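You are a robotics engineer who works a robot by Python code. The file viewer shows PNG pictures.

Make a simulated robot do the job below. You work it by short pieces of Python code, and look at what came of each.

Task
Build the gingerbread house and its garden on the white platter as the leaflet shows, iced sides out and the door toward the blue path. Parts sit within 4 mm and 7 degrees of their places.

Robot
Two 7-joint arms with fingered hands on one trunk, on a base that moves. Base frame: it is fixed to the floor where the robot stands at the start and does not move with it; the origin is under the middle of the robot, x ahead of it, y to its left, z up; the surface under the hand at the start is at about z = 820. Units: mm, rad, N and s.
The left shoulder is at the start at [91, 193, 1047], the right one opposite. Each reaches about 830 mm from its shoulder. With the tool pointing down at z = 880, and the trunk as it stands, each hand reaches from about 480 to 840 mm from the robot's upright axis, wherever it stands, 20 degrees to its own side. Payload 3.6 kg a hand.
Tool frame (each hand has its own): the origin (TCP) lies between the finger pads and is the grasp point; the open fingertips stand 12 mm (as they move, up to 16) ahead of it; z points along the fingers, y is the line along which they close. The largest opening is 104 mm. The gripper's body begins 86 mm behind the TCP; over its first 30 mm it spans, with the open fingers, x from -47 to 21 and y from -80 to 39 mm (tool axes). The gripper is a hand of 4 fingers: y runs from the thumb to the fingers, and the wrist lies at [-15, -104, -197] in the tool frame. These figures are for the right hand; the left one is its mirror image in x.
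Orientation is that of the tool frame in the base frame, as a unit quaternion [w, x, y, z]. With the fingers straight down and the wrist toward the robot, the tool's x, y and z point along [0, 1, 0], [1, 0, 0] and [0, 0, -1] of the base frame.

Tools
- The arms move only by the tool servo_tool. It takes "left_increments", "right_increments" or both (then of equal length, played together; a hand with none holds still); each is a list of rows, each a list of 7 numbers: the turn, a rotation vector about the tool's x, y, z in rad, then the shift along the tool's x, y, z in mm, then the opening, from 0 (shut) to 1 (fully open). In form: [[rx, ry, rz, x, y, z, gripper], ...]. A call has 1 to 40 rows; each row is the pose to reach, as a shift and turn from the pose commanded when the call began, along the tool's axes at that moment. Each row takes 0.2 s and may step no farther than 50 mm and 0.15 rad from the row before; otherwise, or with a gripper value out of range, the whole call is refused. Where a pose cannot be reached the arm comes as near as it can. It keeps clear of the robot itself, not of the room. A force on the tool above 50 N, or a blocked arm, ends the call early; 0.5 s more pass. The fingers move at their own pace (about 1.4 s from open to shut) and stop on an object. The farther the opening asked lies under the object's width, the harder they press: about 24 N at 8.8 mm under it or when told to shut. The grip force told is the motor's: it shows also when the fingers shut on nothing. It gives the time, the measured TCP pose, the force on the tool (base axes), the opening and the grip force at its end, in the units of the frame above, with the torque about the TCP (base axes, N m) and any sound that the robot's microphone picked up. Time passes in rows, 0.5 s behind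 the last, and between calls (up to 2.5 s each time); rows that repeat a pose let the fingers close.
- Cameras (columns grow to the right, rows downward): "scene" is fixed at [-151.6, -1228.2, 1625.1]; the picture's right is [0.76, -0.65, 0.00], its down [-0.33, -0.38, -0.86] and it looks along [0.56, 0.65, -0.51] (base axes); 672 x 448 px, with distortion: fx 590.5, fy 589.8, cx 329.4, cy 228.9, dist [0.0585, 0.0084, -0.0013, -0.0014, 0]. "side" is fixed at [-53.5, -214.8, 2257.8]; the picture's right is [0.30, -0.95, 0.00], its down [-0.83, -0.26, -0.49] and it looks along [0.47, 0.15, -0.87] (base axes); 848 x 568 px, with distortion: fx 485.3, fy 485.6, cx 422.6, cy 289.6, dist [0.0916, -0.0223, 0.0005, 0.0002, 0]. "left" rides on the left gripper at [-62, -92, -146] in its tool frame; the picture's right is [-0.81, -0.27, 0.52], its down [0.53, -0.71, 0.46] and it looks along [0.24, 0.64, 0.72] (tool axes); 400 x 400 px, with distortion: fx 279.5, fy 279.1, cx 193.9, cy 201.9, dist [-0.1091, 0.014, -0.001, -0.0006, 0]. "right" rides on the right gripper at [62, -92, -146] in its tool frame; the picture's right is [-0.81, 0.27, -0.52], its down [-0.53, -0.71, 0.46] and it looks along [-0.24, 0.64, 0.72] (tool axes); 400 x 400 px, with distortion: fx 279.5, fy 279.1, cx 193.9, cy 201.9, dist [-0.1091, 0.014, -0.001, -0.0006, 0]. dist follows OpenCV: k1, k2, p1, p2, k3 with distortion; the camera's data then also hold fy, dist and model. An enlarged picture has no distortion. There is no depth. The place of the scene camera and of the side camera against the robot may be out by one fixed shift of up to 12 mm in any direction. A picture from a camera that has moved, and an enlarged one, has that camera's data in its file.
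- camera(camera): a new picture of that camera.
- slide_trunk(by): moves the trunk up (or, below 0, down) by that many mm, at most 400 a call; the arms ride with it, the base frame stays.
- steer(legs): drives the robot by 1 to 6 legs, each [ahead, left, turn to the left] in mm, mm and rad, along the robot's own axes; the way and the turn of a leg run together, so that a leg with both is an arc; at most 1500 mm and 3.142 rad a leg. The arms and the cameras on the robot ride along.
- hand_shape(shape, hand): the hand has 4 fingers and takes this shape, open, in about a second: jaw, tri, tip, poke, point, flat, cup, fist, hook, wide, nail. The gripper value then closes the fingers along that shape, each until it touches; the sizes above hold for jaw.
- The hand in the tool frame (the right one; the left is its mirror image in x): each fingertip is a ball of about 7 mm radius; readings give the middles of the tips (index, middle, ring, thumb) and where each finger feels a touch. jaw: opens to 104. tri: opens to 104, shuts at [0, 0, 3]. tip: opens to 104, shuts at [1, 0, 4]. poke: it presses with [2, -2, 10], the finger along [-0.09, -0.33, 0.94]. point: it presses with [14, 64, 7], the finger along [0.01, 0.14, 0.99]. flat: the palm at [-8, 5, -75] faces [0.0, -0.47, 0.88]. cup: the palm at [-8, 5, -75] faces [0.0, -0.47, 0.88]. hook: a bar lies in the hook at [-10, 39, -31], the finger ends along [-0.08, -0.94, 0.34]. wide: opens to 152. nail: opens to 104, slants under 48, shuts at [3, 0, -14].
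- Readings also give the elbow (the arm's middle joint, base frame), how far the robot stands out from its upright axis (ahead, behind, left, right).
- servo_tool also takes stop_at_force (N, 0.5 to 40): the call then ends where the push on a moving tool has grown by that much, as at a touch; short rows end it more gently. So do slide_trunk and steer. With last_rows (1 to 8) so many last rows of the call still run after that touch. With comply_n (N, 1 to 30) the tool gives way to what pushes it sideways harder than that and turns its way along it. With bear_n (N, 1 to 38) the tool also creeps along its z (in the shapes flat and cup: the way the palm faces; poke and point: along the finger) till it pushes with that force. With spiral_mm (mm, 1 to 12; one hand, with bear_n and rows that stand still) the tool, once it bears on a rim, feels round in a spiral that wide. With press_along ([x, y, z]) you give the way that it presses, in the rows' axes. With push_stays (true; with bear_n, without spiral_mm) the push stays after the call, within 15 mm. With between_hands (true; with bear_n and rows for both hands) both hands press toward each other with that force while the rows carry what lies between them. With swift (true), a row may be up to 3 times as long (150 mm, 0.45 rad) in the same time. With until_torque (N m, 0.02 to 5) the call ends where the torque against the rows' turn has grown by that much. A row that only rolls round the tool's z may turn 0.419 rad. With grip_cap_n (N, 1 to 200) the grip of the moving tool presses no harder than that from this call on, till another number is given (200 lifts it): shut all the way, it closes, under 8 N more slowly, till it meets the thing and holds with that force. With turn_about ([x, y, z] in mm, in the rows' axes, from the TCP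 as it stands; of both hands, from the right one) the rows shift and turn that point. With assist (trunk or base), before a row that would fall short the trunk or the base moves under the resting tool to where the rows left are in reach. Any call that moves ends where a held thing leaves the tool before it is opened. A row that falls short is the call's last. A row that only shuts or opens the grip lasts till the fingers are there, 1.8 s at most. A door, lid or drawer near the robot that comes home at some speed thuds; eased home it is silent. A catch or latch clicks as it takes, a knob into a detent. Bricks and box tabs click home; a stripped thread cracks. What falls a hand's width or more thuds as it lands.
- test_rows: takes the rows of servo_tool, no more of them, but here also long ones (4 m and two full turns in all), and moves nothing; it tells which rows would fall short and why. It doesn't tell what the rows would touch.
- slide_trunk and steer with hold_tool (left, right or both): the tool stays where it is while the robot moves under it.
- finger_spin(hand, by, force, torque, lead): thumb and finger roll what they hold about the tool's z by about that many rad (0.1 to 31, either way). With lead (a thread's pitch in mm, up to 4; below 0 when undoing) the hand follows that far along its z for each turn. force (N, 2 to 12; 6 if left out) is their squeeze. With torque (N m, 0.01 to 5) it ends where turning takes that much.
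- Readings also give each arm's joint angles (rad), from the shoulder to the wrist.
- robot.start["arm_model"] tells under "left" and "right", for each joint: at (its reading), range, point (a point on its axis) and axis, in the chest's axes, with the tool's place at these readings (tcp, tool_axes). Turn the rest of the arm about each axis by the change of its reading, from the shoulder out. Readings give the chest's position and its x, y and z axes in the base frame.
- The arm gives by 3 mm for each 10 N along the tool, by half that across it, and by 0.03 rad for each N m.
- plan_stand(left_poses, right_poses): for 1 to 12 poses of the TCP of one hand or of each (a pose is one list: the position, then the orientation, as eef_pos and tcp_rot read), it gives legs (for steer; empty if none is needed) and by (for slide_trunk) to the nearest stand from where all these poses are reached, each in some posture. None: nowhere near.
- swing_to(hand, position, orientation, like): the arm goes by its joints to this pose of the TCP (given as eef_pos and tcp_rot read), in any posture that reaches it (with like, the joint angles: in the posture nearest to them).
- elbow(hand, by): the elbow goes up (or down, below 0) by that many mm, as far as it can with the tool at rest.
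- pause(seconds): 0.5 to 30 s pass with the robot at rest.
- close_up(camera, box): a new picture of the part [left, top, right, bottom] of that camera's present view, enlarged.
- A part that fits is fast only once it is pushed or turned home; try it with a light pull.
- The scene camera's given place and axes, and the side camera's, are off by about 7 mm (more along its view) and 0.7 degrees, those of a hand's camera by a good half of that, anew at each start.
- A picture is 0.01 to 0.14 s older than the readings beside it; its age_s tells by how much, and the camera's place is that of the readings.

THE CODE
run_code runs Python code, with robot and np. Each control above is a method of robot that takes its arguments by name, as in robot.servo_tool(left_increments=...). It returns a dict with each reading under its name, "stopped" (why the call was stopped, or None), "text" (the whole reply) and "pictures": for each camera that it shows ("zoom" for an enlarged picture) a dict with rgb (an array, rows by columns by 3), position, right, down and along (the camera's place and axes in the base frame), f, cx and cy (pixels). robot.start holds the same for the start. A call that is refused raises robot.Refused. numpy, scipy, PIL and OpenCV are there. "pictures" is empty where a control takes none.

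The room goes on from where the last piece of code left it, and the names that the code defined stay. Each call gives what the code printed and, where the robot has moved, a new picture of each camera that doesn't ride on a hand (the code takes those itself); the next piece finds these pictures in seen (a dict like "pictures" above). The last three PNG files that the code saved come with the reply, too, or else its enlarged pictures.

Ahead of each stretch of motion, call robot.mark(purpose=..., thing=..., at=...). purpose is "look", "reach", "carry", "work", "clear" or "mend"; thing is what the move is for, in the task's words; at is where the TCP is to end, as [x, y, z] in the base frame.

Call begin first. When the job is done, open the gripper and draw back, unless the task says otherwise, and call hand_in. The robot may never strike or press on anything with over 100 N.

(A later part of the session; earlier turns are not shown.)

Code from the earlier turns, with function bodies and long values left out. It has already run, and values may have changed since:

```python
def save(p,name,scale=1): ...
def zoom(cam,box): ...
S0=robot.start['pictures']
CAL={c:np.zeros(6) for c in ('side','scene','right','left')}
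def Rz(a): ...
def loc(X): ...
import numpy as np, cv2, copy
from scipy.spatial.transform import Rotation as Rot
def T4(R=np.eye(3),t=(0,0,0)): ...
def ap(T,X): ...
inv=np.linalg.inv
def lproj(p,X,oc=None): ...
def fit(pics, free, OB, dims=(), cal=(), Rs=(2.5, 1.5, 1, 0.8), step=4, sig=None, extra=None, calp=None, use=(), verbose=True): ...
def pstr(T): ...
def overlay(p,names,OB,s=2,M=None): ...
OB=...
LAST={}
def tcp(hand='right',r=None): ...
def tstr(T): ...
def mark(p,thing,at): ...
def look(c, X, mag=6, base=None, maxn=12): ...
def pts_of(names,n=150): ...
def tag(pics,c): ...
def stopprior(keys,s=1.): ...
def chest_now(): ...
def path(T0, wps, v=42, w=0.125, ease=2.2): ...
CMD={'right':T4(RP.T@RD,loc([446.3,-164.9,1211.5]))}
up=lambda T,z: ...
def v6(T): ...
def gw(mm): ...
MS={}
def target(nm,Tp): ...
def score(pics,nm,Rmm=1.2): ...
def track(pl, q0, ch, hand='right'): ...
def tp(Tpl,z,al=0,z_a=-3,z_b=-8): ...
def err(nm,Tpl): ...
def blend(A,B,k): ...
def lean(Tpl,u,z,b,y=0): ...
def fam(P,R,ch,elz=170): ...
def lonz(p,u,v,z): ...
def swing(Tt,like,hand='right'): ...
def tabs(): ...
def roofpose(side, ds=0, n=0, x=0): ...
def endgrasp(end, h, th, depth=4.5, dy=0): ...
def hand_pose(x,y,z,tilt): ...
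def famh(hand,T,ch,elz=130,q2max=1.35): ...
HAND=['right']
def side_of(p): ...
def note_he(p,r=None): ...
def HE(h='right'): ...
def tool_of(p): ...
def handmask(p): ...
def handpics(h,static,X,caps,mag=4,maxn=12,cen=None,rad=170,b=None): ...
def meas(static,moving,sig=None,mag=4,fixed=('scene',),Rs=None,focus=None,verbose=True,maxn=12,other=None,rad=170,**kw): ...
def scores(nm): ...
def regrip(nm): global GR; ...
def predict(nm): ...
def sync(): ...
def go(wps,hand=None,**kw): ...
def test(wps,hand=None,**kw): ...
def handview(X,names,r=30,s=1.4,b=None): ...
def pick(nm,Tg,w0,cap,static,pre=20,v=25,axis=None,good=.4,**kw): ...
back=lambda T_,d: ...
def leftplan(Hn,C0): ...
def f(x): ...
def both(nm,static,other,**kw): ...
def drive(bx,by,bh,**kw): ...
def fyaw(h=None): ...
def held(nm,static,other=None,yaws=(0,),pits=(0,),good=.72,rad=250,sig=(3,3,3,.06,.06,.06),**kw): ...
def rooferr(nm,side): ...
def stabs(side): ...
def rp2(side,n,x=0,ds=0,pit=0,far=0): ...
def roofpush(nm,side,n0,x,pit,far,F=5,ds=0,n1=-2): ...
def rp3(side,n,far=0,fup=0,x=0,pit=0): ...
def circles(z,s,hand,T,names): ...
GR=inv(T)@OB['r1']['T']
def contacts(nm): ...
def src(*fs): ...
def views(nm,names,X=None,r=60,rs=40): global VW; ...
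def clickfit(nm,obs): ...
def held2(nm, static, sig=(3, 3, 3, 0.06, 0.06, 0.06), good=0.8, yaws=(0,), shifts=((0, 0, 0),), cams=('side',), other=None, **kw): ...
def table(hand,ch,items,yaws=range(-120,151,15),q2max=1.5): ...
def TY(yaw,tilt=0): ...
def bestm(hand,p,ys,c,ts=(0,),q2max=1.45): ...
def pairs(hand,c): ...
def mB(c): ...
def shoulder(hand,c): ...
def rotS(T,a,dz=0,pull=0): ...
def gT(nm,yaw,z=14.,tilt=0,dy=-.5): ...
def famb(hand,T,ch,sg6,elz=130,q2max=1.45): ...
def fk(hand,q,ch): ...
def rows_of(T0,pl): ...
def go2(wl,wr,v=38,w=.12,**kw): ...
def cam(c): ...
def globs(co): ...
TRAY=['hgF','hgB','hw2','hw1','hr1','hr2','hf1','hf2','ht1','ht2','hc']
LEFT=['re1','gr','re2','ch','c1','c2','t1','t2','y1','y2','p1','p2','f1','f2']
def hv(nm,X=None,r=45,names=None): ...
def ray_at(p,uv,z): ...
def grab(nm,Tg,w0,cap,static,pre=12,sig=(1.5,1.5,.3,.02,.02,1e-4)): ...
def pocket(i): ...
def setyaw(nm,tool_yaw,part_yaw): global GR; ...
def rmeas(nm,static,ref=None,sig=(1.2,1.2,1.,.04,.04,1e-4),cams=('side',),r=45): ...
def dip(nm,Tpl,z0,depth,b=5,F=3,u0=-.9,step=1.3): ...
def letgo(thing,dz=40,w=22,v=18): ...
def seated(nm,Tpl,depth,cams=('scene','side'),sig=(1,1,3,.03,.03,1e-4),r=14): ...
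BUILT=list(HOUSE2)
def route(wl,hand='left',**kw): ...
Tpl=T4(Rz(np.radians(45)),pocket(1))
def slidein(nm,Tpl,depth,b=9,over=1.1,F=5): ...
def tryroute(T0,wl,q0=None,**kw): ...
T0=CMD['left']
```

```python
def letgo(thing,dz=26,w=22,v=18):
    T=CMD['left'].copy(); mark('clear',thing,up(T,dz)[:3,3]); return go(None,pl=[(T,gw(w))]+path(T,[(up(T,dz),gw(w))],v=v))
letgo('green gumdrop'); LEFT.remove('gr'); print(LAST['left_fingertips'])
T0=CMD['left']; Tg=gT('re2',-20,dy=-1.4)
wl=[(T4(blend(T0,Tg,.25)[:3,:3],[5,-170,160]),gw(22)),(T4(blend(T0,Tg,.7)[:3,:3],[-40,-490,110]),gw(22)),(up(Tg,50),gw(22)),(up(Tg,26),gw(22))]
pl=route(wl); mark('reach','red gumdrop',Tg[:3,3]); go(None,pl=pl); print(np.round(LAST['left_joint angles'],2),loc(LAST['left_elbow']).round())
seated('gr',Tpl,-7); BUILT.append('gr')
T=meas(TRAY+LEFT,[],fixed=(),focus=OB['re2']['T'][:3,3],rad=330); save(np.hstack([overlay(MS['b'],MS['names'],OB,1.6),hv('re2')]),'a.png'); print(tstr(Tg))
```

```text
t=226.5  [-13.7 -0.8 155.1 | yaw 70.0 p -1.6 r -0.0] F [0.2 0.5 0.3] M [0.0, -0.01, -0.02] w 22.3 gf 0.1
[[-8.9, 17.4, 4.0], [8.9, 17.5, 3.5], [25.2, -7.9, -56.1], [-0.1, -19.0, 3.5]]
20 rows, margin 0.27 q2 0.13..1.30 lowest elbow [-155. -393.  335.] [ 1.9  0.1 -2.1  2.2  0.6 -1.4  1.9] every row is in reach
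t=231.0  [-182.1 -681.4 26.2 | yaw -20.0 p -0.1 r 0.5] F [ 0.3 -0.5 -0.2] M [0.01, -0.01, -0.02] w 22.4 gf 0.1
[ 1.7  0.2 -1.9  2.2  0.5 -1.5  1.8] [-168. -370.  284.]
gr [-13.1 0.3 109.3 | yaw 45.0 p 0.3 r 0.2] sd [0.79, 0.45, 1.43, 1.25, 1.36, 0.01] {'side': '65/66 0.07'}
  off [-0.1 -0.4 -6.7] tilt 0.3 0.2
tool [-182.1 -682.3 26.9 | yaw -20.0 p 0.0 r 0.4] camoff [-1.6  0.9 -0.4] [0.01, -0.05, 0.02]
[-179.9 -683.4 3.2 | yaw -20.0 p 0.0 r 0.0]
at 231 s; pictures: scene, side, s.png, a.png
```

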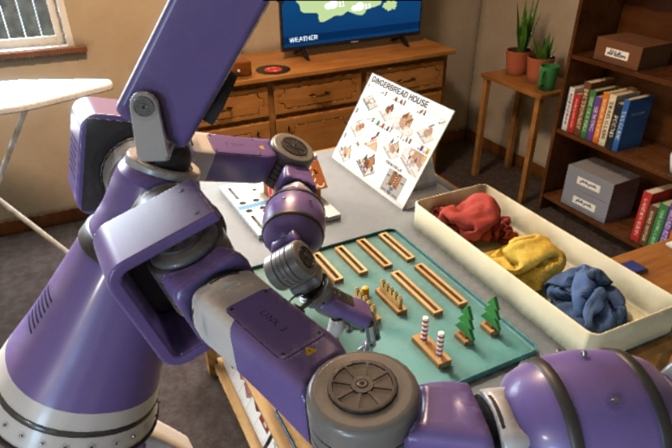

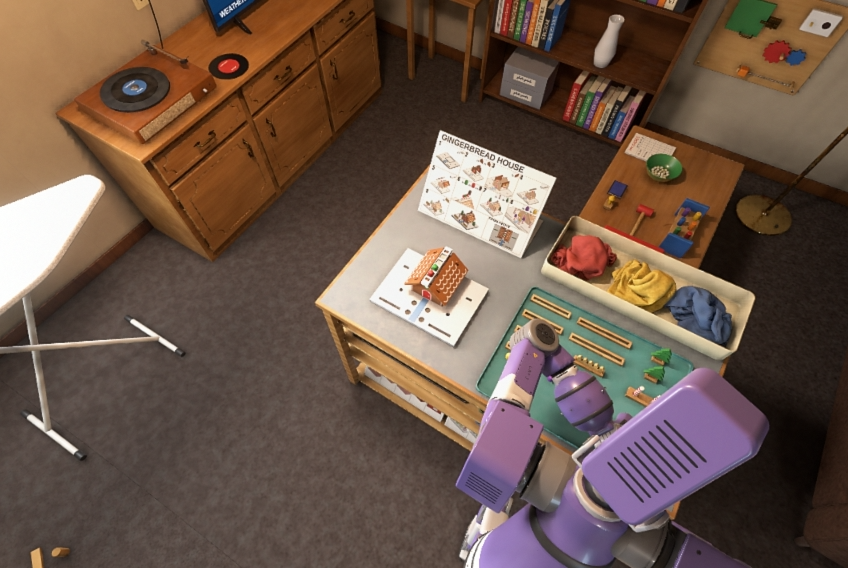

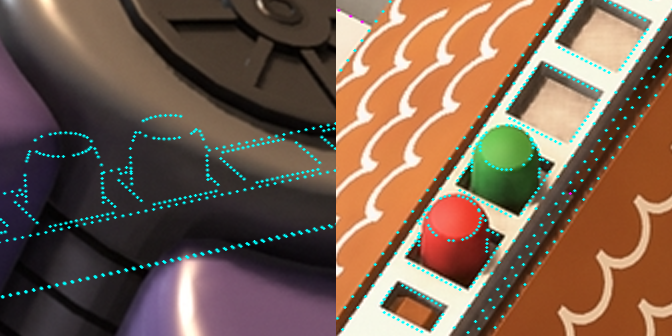

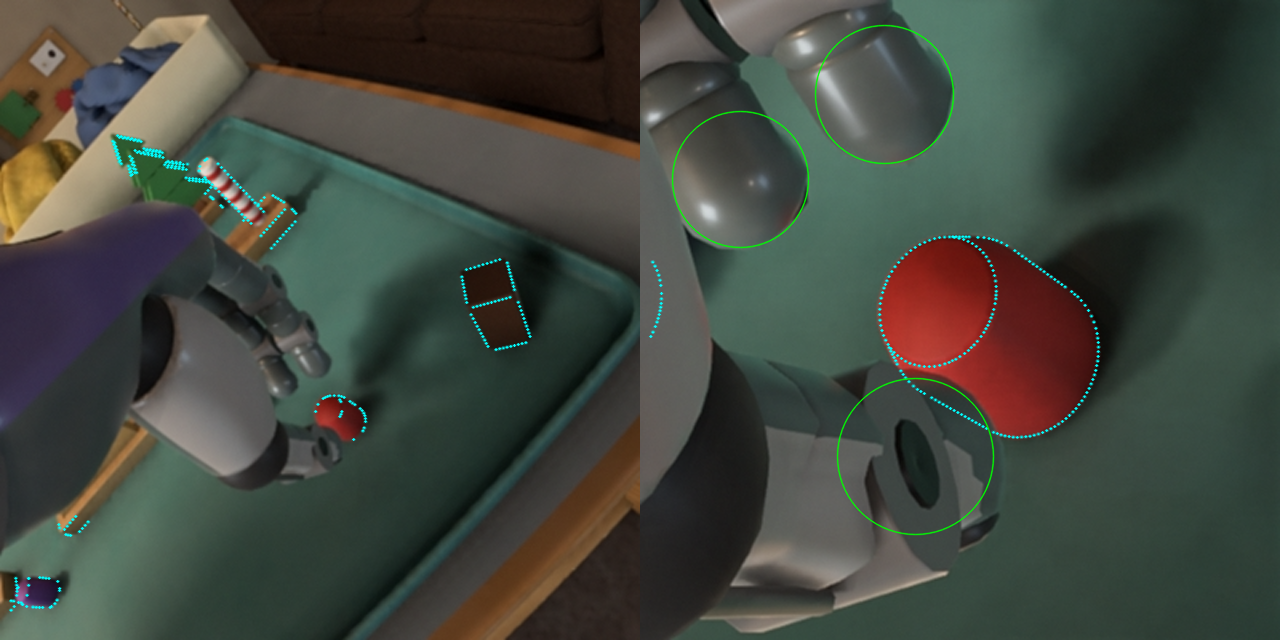

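```python
CMD['left']=blend(up(Tg,26),MS['T'],.8)
grab('re2',Tg,22,12,TRAY+LEFT)
assert 8<LAST['left_gripper_width']<16 and abs(GR[0,3])<3
Tpl=T4(Rz(np.radians(45)),pocket(2)); setyaw('re2',70,45); Th=target('re2',lean(Tpl,-1.6,7,10)); T0=CMD['left']; print(tstr(Th))
wl=[(up(T0,35),0),(T4(blend(T0,Th,.3)[:3,:3],[-40,-490,110]),0),(T4(blend(T0,Th,.75)[:3,:3],[20,-170,160]),0),(T4(Th[:3,:3],[17,-35,163]),0),(up(Th,11),0),(Th,0)]
pl=route(wl); mark('carry','red gumdrop',target('re2',tp(Tpl,-5))[:3,3]); go(None,pl=pl); print(np.round(LAST['left_joint angles'],2),loc(LAST['left_elbow']).round())
rmeas('re2',BUILT,cams=('scene',)); print(err('re2',Tpl),tstr(Th))
```

```text
t=233.4  [-180.1 -682.5 0.7 | yaw -19.9 p -0.1 r -0.1] F [-0.9 -0.5  0.3] M [-0.02, 0.01, -0.01] w 11.1 gf 8.8
  tips [[-7.9, 12.3, 4.1], [8.7, 11.7, 3.0], [24.5, -7.0, -58.0], [0.1, -13.2, 2.3]] [[-5.7, 8.0, 4.2], [5.4, 6.8, 4.2], None, [-1.2, -7.6, 3.8]]
re2 [-178.7 -682.9 -14.4 | yaw -0.0 p 0.1 r 1.2] {'h': 0.7} moved [-0.1  1.   0. ] tool [-179.6 -682.2 2.8 | yaw -19.9 p 0.2 r 0.0] in tool [-0.3 1.2 17.3 | yaw 70.1 p 0.1 r -178.9]
  touch in part [[4.6, -7.1, 13.2], [7.2, 3.7, 13.0], [-8.6, 2.4, 13.4]]
  tips in part [[7.9, -10.7, 13.3], [13.0, 5.2, 14.1], [-13.4, 5.6, 14.9]]
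[12.6 0.8 140.2 | yaw 70.3 p 8.8 r 3.2]
21 rows, margin 0.28 q2 0.21..1.15 lowest elbow [-169. -370.  279.] [ 1.8  1.1 -1.2  0.9  1.  -1.4  1. ] every row is in reach
t=238.1  [15.8 1.2 136.6 | yaw 70.0 p 8.8 r 3.0] F [ 0.3 -0.   0.2] M [-0.02, 0.01, 0.01] w 8.5 gf 8.7
[ 2.   1.1 -1.7  0.9  1.2 -1.3  1.1] [-289. -151.  372.]
re2 [15.5 0.0 119.5 | yaw 44.5 p 11.6 r -1.0] {'h': 0.86, 'sc': 0.64} slip [-0.2 -1.0 0.4 | yaw -0.1 p 1.6 r -0.7] tool [15.8 2.0 136.3 | yaw 70.0 p 8.9 r 2.9]
(array([ 1.4, -2.5,  3.5]), np.float64(-0.49778041595020156), np.float64(11.560088774398817), np.float64(-1.04235762016058)) [12.6 0.8 140.2 | yaw 70.3 p 8.8 r 3.2]
at 238 s; pictures: scene, side, a.png
```

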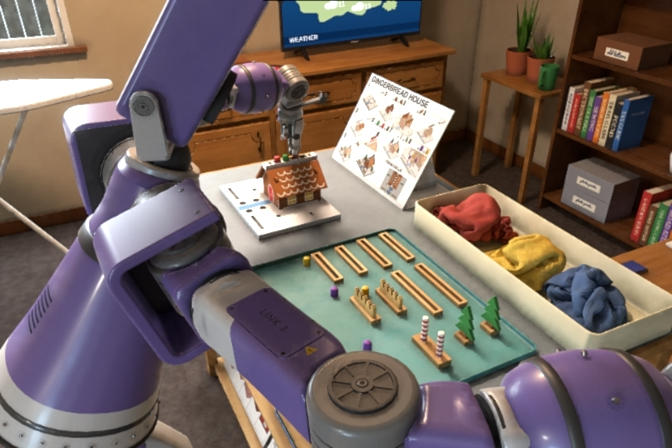

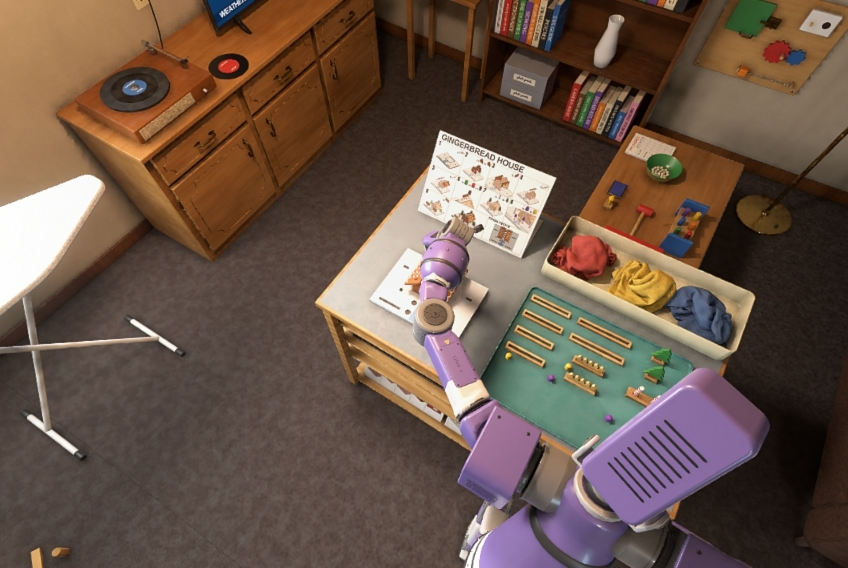

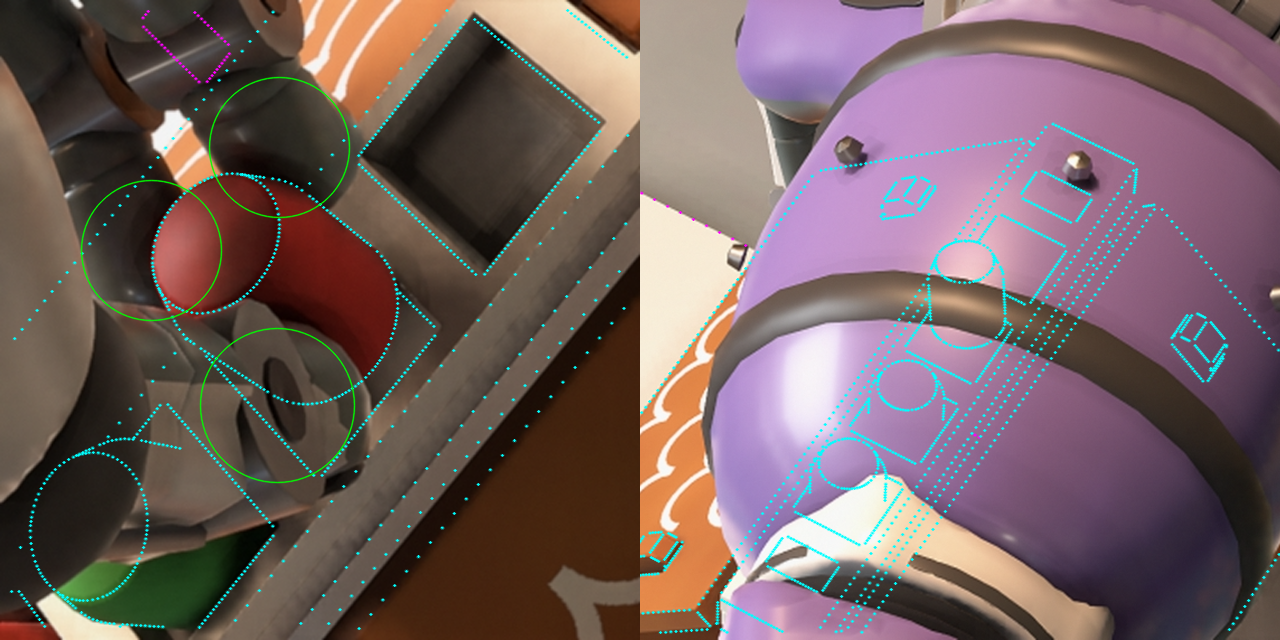

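```python
def dip2(nm,Tpl,z0,depth,b=10,u0=-1.7,over=1.2,F=5,Th=None,gain=.85):
    if Th is not None: CMD['left']=blend(Th,MS['T'],gain)
    pl=[(u0,z,b) for z in np.linspace(z0,2.2,max(2,int(np.ceil((z0-2.2)/2.2))+1))]
    pl+=[(u0,1.1,b),(u0*.65,.4,b),(u0*.2,0,b),(over*.5,-.4,b),(over,-1,b*.95),(over,-2,b*.75),(over*.65,-3,b*.5),(over*.25,-4.1,b*.2)]
    pl+=[(0,zz,0) for zz in list(np.arange(-5.6,depth+.5,-1.6))+[depth]]
    r=go(None,pl=[(target(nm,lean(Tpl,u,z,bb)),0) for u,z,bb in pl],stop_at_force=F); sync(); return r
dip2('re2',Tpl,3.6,-5.2,Th=Th,gain=.9)
rmeas('re2',BUILT,cams=('scene',)); print(err('re2',Tpl))
```

```text
t=240.7  [8.2 -3.0 129.9 | yaw 70.5 p -1.9 r -1.0] F [-0.4  0.3 -0.3] M [0.03, -0.01, -0.01] w 9.0 gf 8.2
re2 [11.8 -0.4 112.2 | yaw 45.6 p 0.1 r 0.9] {'h': 0.84, 'sc': 0.55} slip [0.2 0.2 0.2 | yaw 0.0 p -0.5 r 0.8] tool [10.2 -1.2 128.8 | yaw 70.7 p -1.5 r -0.8]
(array([-1.4, -0.3, -3.8]), np.float64(0.5595406042560706), np.float64(0.08267216972366026), np.float64(0.8801034580739124))
at 241 s; pictures: scene, side, a.png
```

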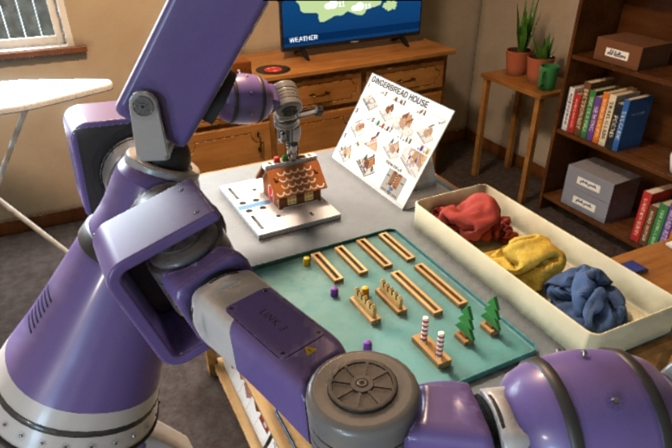

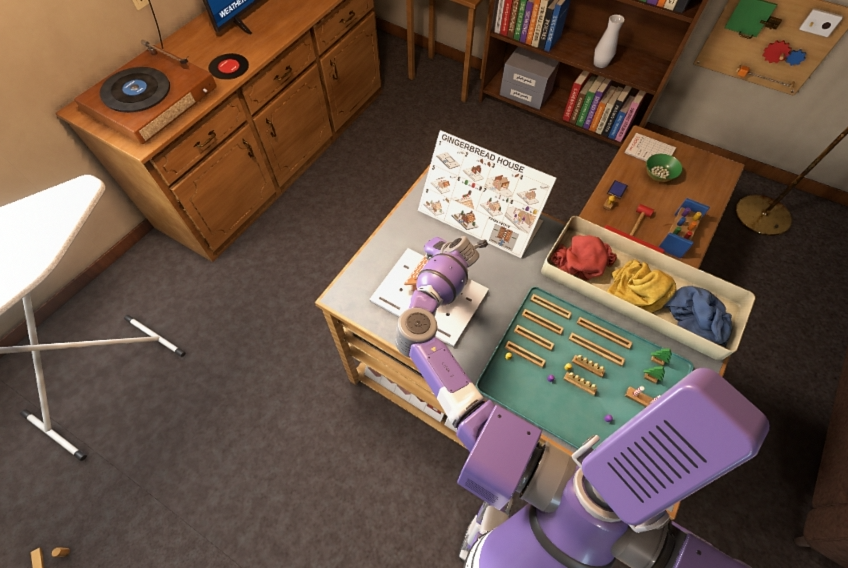

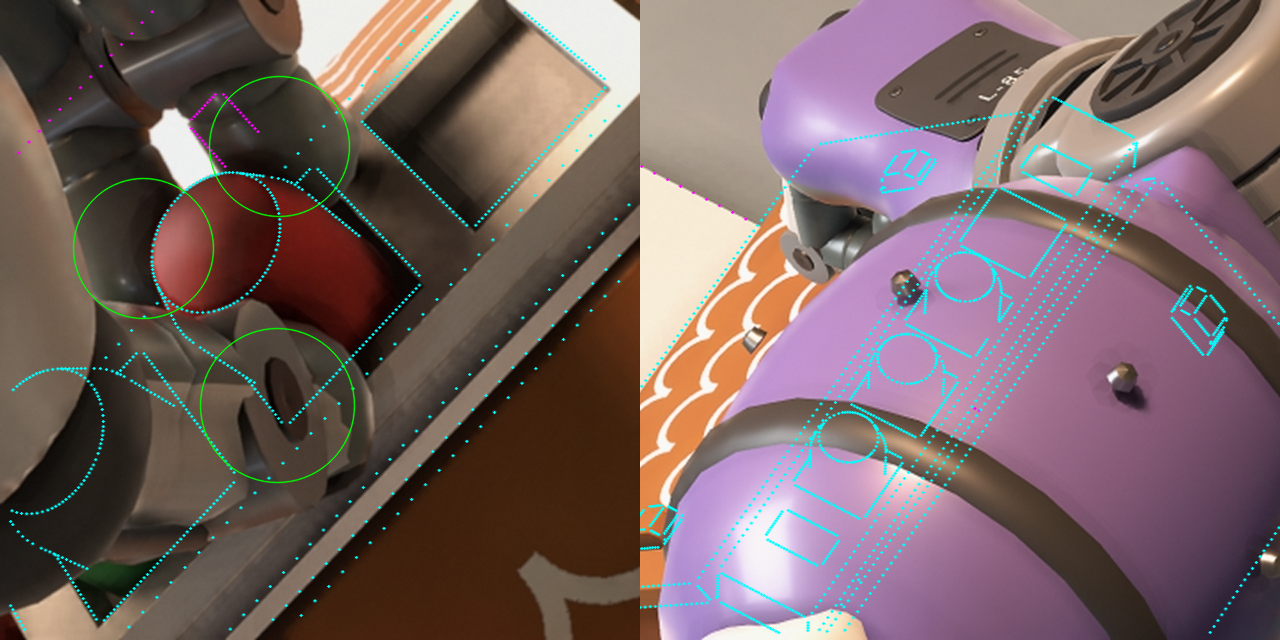

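```python
letgo('red gumdrop'); LEFT.remove('re2')
T0=CMD['left']=tcp('left'); Tg=gT('ch',-40.3,z=27,dy=0)
wl=[(T4(blend(T0,Tg,.25)[:3,:3],[25,-170,160]),gw(26)),(T4(blend(T0,Tg,.7)[:3,:3],[-40,-510,120]),gw(26)),(up(Tg,52),gw(26)),(up(Tg,30),gw(26))]
pl=route(wl); mark('reach','chimney',Tg[:3,3]); go(None,pl=pl); print(np.round(LAST['left_joint angles'],2),loc(LAST['left_elbow']).round())
seated('re2',Tpl,-7); BUILT.append('re2')
T=meas(TRAY+LEFT,[],fixed=(),focus=OB['ch']['T'][:3,3],rad=360); save(np.hstack([overlay(MS['b'],MS['names'],OB,1.6),hv('ch',ap(OB['ch']['T'],[0,0,30]),r=55)]),'a.png'); print(tstr(Tg))
```

```text
t=242.7  [7.8 -4.3 154.0 | yaw 70.3 p -1.9 r -0.9] F [ 0.3 -0.7 -0.5] M [-0.01, 0.01, 0.01] w 22.1 gf 0.0
22 rows, margin 0.31 q2 -0.01..1.25 lowest elbow [-156. -436.  328.] [ 1.9 -0.  -1.9  2.1  0.6 -1.3  1.6] every row is in reach
t=247.6  [-204.3 -763.1 45.8 | yaw -40.5 p -0.1 r 0.1] F [ 0.2 -0.3 -0.1] M [-0.03, -0.01, 0.0] w 26.7 gf 0.1
[ 1.8  0.  -1.9  2.1  0.6 -1.3  1.5] [-159. -425.  301.]
re2 [12.9 -0.5 106.9 | yaw 45.0 p 0.1 r 0.5] sd [0.8, 0.46, 1.41, 1.34, 1.44, 0.01] {'side': '56/56 0.10'}
  off [-0.7 -1.1 -9.1] tilt 0.1 0.5
tool [-203.8 -762.3 44.8 | yaw -40.2 p -0.2 r 0.2] camoff [-1.5  1.   0.8] [-0.0, -0.2, 0.08]
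[-206.7 -764.1 16.2 | yaw -40.3 p 0.0 r 0.0]
at 248 s; pictures: scene, side, s.png, a.png
```

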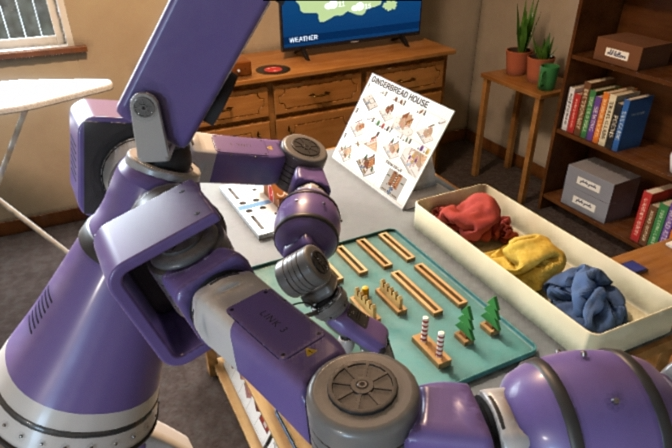

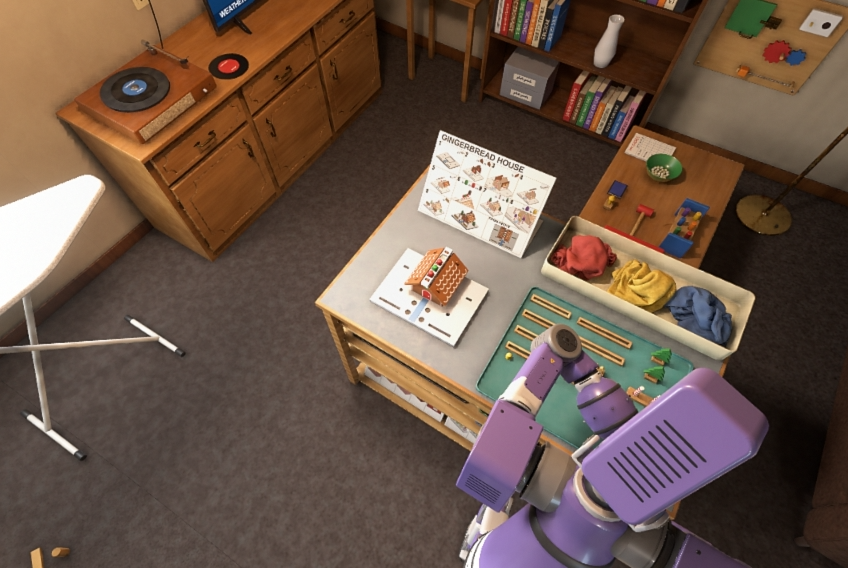

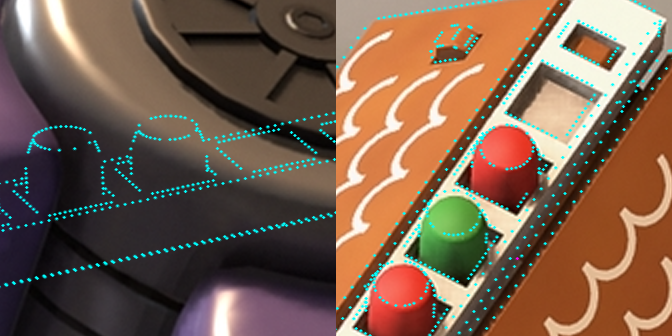

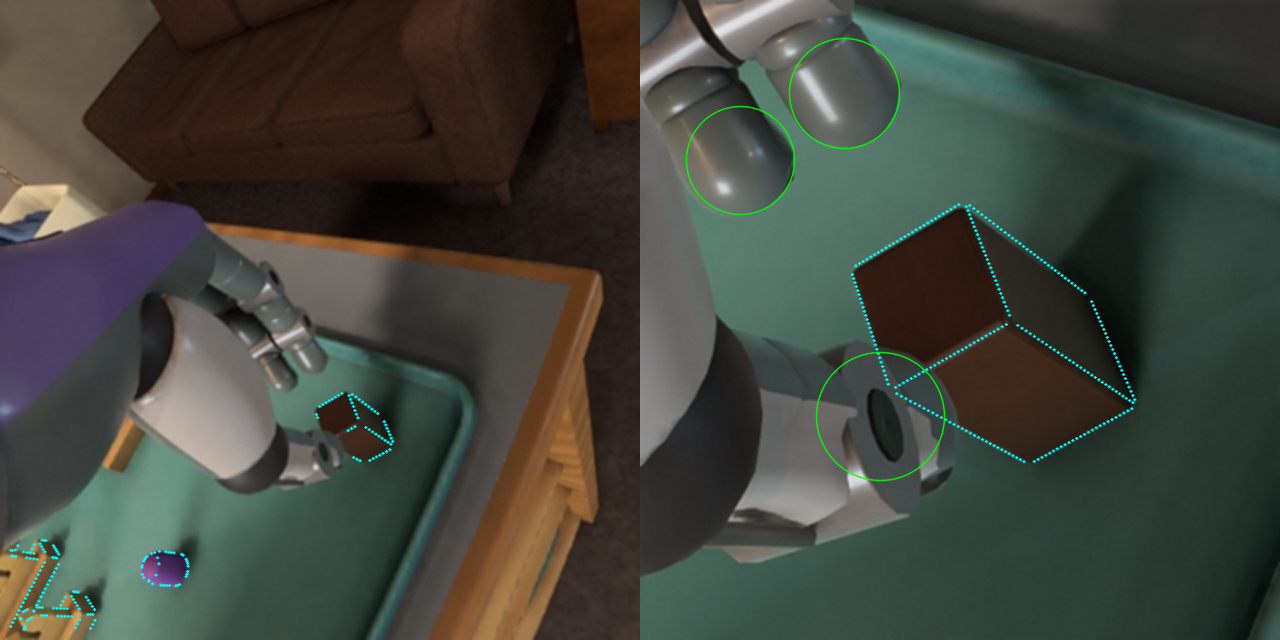

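```python
CMD['left']=blend(up(Tg,30),MS['T'],.85)
grab('ch',Tg,26,11,TRAY+LEFT,pre=16,sig=(1.5,1.5,.3,.03,.03,.1))
```

```text
t=250.0  [-207.1 -764.3 17.5 | yaw -40.3 p -0.1 r -0.0] F [ 0.2  0.3 -0.3] M [0.0, 0.03, 0.0] w 13.9 gf 11.1
  tips [[-8.4, 16.3, 3.4], [8.9, 15.0, 3.9], [25.6, -6.8, -58.8], [0.1, -12.4, 2.7]] [[-7.4, 10.5, 4.7], [8.9, 9.4, 4.3], None, [0.3, -7.7, 2.8]]
ch [-206.3 -763.8 -14.4 | yaw 52.1 p -1.1 r 1.6] {'h': 0.36} moved [0.3 0.2 0.1] tool [-207.8 -764.3 17.9 | yaw -40.3 p -0.2 r 0.1] in tool [1.3 0.7 32.3 | yaw -2.4 p 1.0 r -178.2]
  touch in part [[-8.6, -8.5, 28.1], [7.7, -8.1, 28.1], [-0.1, 9.4, 29.3]]
  tips in part [[-9.8, -14.2, 29.6], [7.5, -13.7, 28.7], [-0.1, 14.1, 29.2]]
at 250 s; pictures: scene, side, a.png
```

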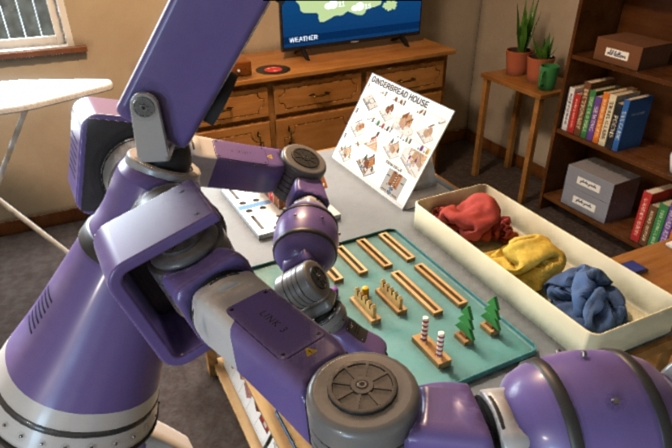

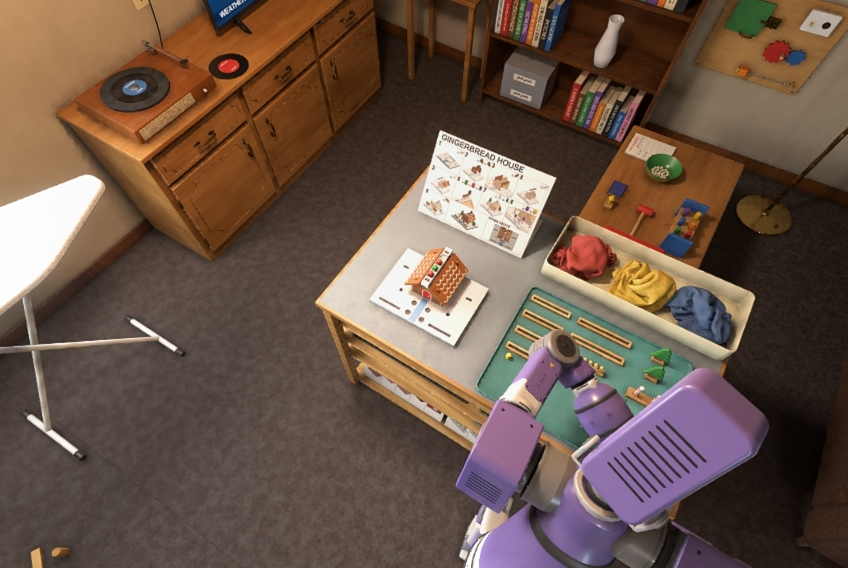

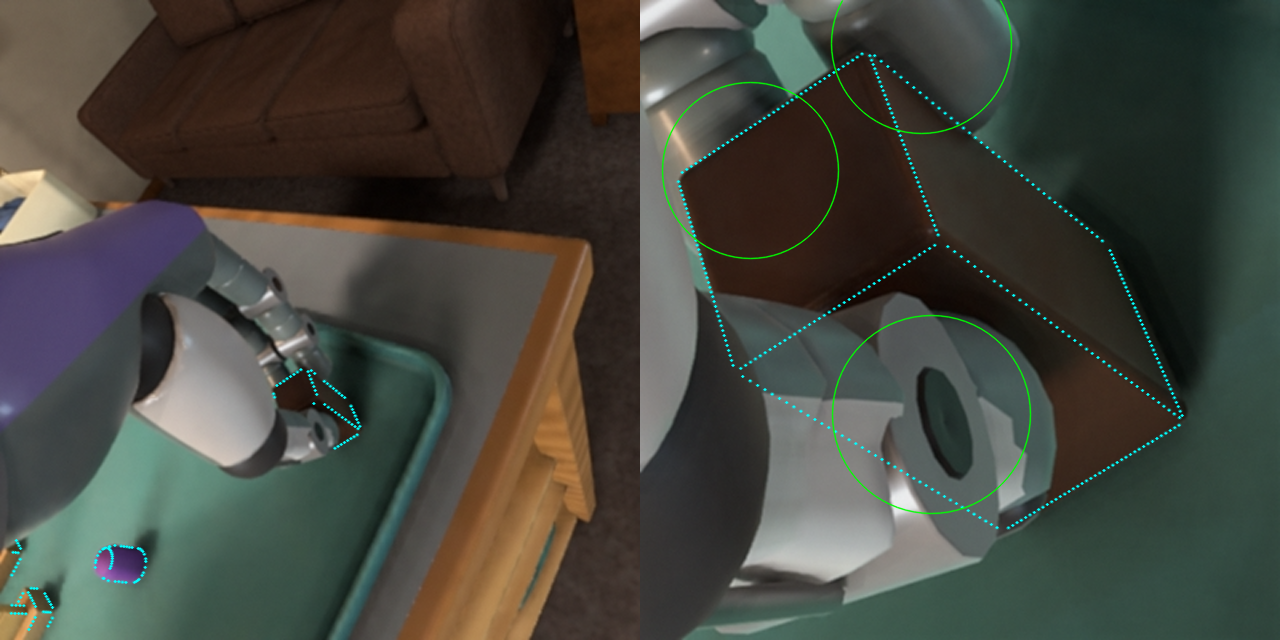

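```python
Tl=T4(Rz(np.radians(45.2)),pocket(3)); POST=T4(Rz(np.radians(135)),[0,0,0]); Tpl=Tl@POST
def errl(nm,Tl,post):
    e=inv(Tl)@OB[nm]['T']@inv(post); y,p,r=Rot.from_matrix(e[:3,:3]).as_euler('ZYX',degrees=True); print('  lean frame: u,v,z',e[:3,3].round(1),'yaw %.1f lean %.1f side %.1f'%(y,p,r)); return e[:3,3]
Th=target('ch',lean(Tl,-1.6,11,8)@POST); T0=CMD['left']; print(tstr(Th))
wl=[(up(T0,35),0),(T4(blend(T0,Th,.3)[:3,:3],[-40,-510,135]),0),(T4(blend(T0,Th,.75)[:3,:3],[40,-170,175]),0),(T4(Th[:3,:3],[43,-35,180]),0),(up(Th,10),0),(Th,0)]
pl=route(wl); mark('carry','chimney',target('ch',tp(Tpl,-7))[:3,3]); go(None,pl=pl); print(np.round(LAST['left_joint angles'],2),loc(LAST['left_elbow']).round())
rmeas('ch',BUILT,cams=('scene','side'),sig=(1.5,1.5,1,.05,.05,.08),r=50); errl('ch',Tl,POST)
def sview(nm,c='scene',r=16,X=None,h=640):
    X=ap(OB[nm]['T'],OB[nm]['c']) if X is None else X; u=lproj(S0[c],X)[0]; z=zoom(c,[int(u[0]-r*1.5),int(u[1]-r),int(u[0]+r*1.5),int(u[1]+r)]); z['cam']=c; o=overlay(z,MS['names'],OB,h/z['rgb'].shape[0]); n=o.shape[1]; return o[:h,max(0,n//2-h//2):n//2+h//2]
save(np.hstack([hv('ch',OB['ch']['T'][:3,3],r=50),sview('ch')]),'a.png')
```

```text
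[41.4 1.2 159.1 | yaw 87.9 p 4.1 r 4.5]
24 rows, margin 0.00 q2 0.03..1.05 lowest elbow [-166. -425.  285.] [ 1.9  0.8 -1.4  0.5  0.9 -1.4  1.2] every row is in reach
t=255.3  [42.6 3.1 158.6 | yaw 87.6 p 4.0 r 4.5] F [-0.  -0.4  0.6] M [0.01, -0.02, 0.01] w 15.5 gf 11.0
[ 2.   0.8 -1.6  0.4  1.  -1.4  1.2] [-225. -214.  372.]
ch [38.9 0.5 125.5 | yaw -179.1 p -3.9 r 5.1] {'h': 0.75, 'sc': 0.04, 'si': 0.23} slip [-0.6 0.3 -0.0 | yaw 1.3 p 2.1 r -0.2] tool [42.3 2.0 157.6 | yaw 87.4 p 3.9 r 4.6]
  lean frame: u,v,z [-0.1 -0.5  9.5] yaw 0.8 lean 6.4 side -0.9
at 255 s; pictures: scene, side, a.png
```

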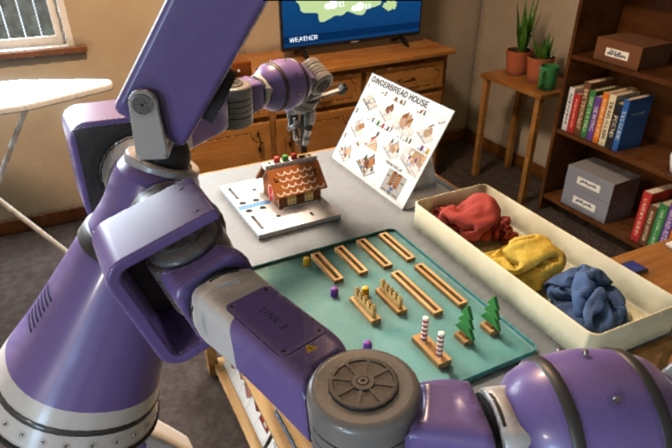

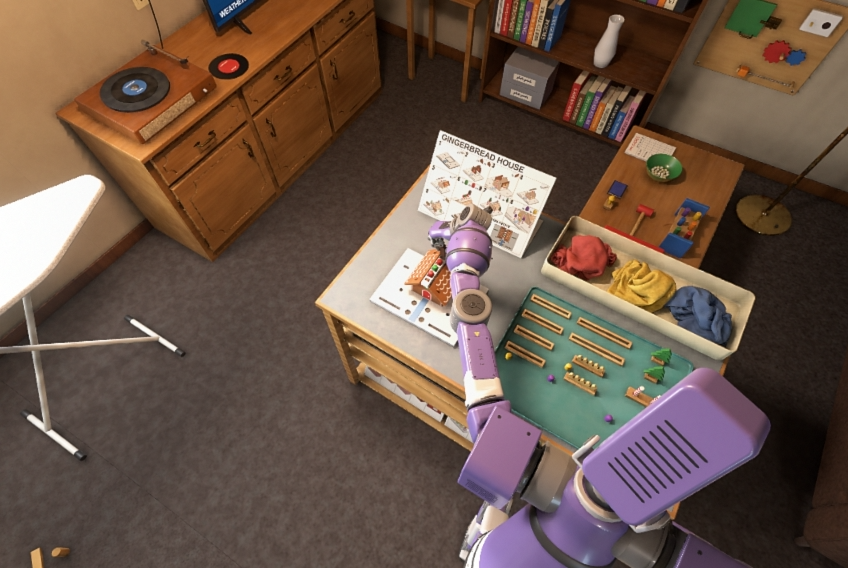

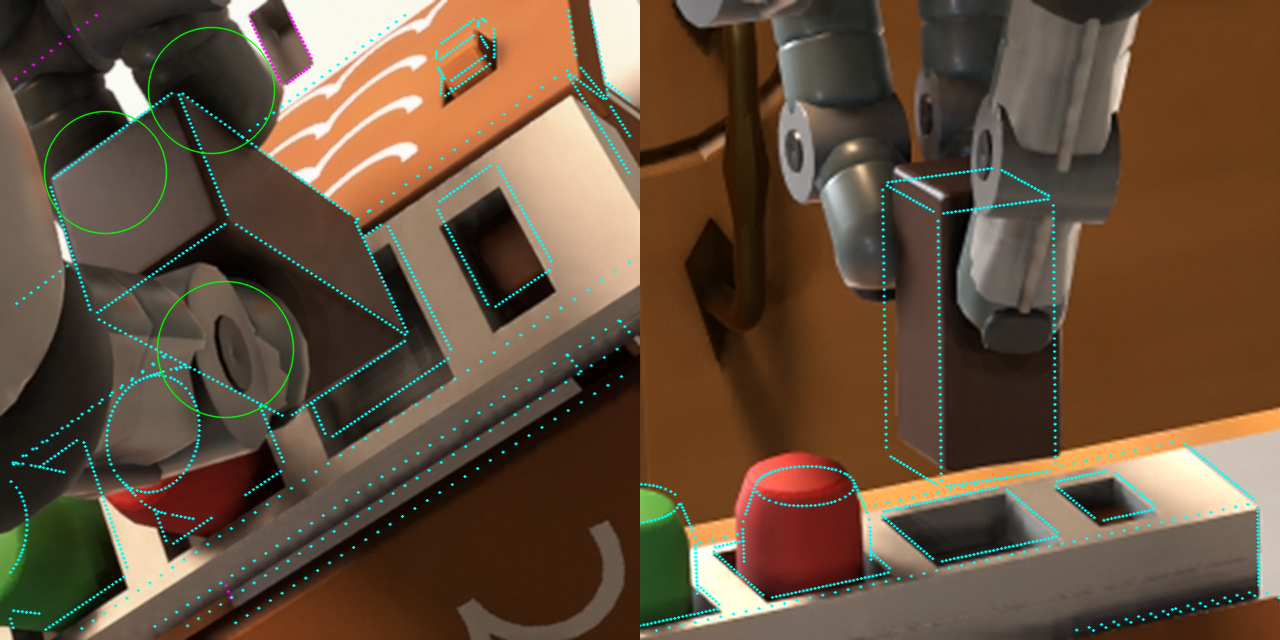

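```python
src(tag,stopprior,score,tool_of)
OB['re2']['T'][2,3]=OB['gr']['T'][2,3]=OB['re1']['T'][2,3]=109.; OB['re2']['T'][:2,3]=[12.3,-0.1]
def refit(static,ref,d=2.5):
    key=MS['key']; h=HAND[0]; H=MS['H']; out=[]; c0=CAL[h].copy(); cp=stopprior([key],2); cur=CAL[key].copy()
    for st in [cur]+[c0+np.r_[0,0,0,v] for v in np.r_[np.zeros((1,3)),np.eye(3)*d,-np.eye(3)*d]]:
        CAL[key]=st.copy(); fit([MS['b']],{},OB,cal=[key],calp=cp,use=static,Rs=(4,2.5),verbose=False,step=5); fit(H,{},OB,cal=[key],calp=cp,use=static,Rs=(2.5,1.5,.8),verbose=False,step=8)
        out.append((sum(score(H,n) for n in ref),CAL[key].copy()))
    print([round(float(o[0]),2) for o in out]); CAL[key]=max(out,key=lambda o:o[0])[1]; MS['T']=CMD[h]=tool_of(MS['b']); print('tool',tstr(MS['T']),'camoff',(CAL[key]-CAL[h])[3:],np.degrees((CAL[key]-CAL[h])[:3]).round(2).tolist())
refit(BUILT,['rd','r2','plat'])
OB['ch']['T']=MS['T']@GR; fit(MS['H']+MS['F'],{'ch':[2,2,2,.05,.05,.08]},OB,Rs=(3,2,1.2,.8),step=4); print(scores('ch')); errl('ch',Tl,POST)
save(np.hstack([hv('ch',OB['ch']['T'][:3,3],r=50),sview('ch')]),'a.png')
```

```text
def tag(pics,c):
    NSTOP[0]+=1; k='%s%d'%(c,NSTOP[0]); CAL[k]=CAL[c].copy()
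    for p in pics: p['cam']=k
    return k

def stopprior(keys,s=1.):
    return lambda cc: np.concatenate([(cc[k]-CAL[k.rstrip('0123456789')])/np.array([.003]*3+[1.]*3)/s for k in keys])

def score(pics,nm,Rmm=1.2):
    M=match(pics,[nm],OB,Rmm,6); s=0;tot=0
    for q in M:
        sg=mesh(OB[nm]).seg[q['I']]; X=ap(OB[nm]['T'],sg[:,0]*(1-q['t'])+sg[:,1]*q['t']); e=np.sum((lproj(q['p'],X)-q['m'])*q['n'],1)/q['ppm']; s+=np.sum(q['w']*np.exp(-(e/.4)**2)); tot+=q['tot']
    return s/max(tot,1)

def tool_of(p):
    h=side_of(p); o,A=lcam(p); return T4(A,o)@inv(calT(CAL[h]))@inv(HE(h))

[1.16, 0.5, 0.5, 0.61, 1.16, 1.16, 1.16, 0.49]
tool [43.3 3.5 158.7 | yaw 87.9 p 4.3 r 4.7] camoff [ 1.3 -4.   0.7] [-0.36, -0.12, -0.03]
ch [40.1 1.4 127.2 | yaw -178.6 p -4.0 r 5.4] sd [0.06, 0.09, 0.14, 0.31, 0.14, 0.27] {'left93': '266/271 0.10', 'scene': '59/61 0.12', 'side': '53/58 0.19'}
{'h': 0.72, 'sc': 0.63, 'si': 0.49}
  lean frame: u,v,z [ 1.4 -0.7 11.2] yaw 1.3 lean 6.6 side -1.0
at 255 s; pictures: a.png
```

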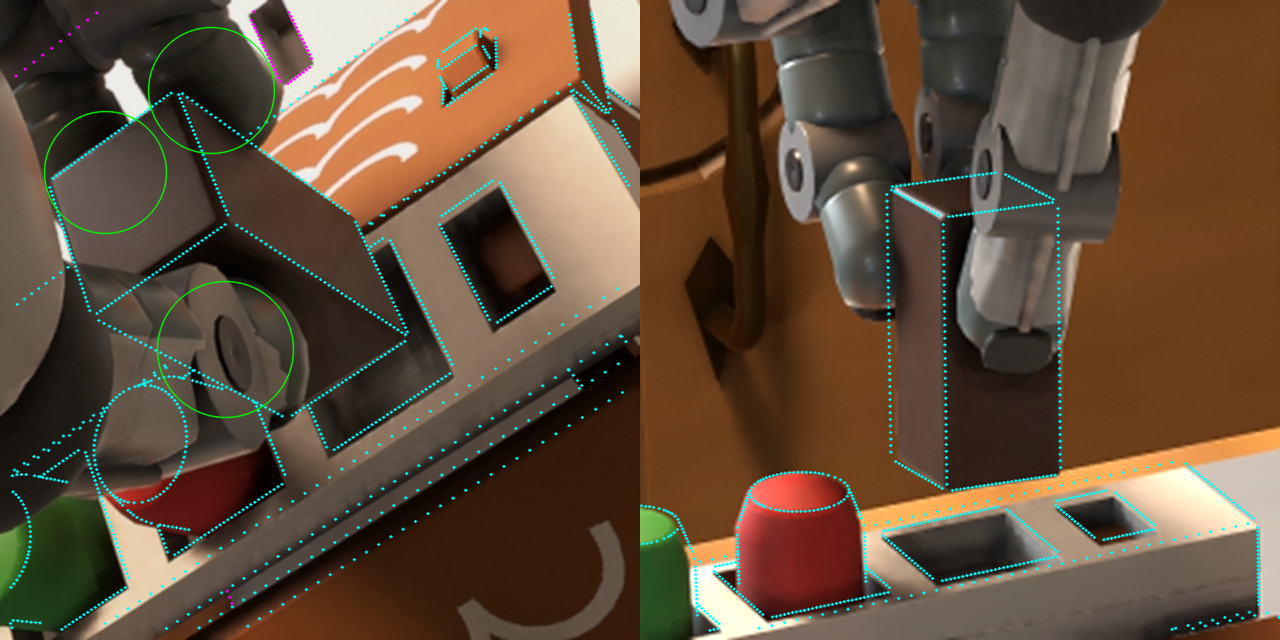

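```python
X=pts_of(['rd']); Fr=look('scene',X,base=S0['scene'],maxn=1)+look('side',X,base=S0['side'],maxn=1)
fit(MS['H']+Fr,{'rd':[1,1,.3,.01,.01,.01]},OB,Rs=(1.5,1,.8),step=4)
regrip('ch'); Tl=T4(Rz(np.radians(45.2)),pocket(3)); Tpl=Tl@POST; errl('ch',Tl,POST)
def dip3(nm,Tl,post,z0,depth,b=8,u0=-1.6,over=1.2,F=5,zs=.5):
    pl=[(u0,z,b) for z in np.linspace(z0,2.6,max(2,int(np.ceil((z0-2.6)/2.4))+1))]
    pl+=[(u0,zs+1,b),(u0*.6,zs+.4,b),(u0*.15,zs,b),(over*.5,zs-.4,b),(over,zs-1,b*.95),(over,zs-2.1,b*.75),(over*.65,zs-3.2,b*.5),(over*.25,zs-4.4,b*.22)]
    pl+=[(0,zz,0) for zz in list(np.arange(zs-6,depth+.5,-1.7))+[depth]]
    r=go(None,pl=[(target(nm,lean(Tl,u,z,bb)@post),0) for u,z,bb in pl],stop_at_force=F); sync(); return r
CMD['left']=blend(Th,MS['T'],.85)
dip3('ch',Tl,POST,8.5,-7.2)
def rmeas(nm,static,ref=None,sig=(1.2,1.2,1.,.04,.04,1e-4),cams=('scene',),r=45,X=None,c2='scene'):
    predict(nm); static=[s for s in static if s!=nm]; meas(static,[nm],fixed=cams,rad=200,verbose=False)
    if ref:
        s=[score(MS['H'],n) for n in ref]; print('  ref',np.round(s,2).tolist())
        if s[0]<.45: refit(static,ref)
    T=MS['T']; P0=T@GR; OB[nm]['T']=P0.copy()
    fit(MS['H']+MS['F'],{nm:list(sig)},OB,Rs=(2.5,1.5,1,.8),verbose=False,step=4); d=inv(P0)@OB[nm]['T']
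    print(nm,pstr(OB[nm]['T']),scores(nm),'slip',pstr(d),'tool',tstr(T)); regrip(nm)
    save(np.hstack([hv(nm,OB[nm]['T'][:3,3] if X is None else X,r=r),sview(nm,c2)]),'a.png')
rmeas('ch',BUILT,ref=['rd','r2','plat'],sig=(1.5,1.5,1,.05,.05,.08),r=50); errl('ch',Tl,POST)
```

```text
rd [-0.8 0.4 102.3 | yaw 89.8 p -0.5 r 0.1] sd [0.05, 0.07, 0.08, 0.28, 0.08, 0.06] {'left93': '214/701 0.04', 'scene': '220/372 0.21', 'side': '157/276 0.61'}
  lean frame: u,v,z [ 2.3 -0.5 11.3] yaw 1.3 lean 6.6 side -1.0
t=257.8 STOP:stopped in row 10  force [45.2 1.9 147.3 | yaw 86.7 p 4.0 r 6.1] F [-0.3 -0.7  2. ] M [0.04, 0.01, 0.03] w 13.3 gf 11.3
  ref [0.24, 0.55, 0.16]
[0.95, 0.95, 0.96, 0.5, 0.95, 0.96, 0.95, 0.95]
tool [43.5 2.5 148.9 | yaw 87.0 p 4.4 r 6.0] camoff [-1.4 -1.1  0.7] [-0.36, 0.19, -0.08]
ch [40.1 0.8 118.5 | yaw -180.0 p -5.2 r 2.2] {'h': 0.72, 'sc': 0.38} slip [-0.5 -0.2 1.2 | yaw -0.3 p 0.0 r -3.3] tool [43.5 2.5 148.9 | yaw 87.0 p 4.4 r 6.0]
  lean frame: u,v,z [ 1.8 -0.9  2.7] yaw 0.0 lean 5.2 side 2.1
at 258 s; pictures: scene, side, a.png
```

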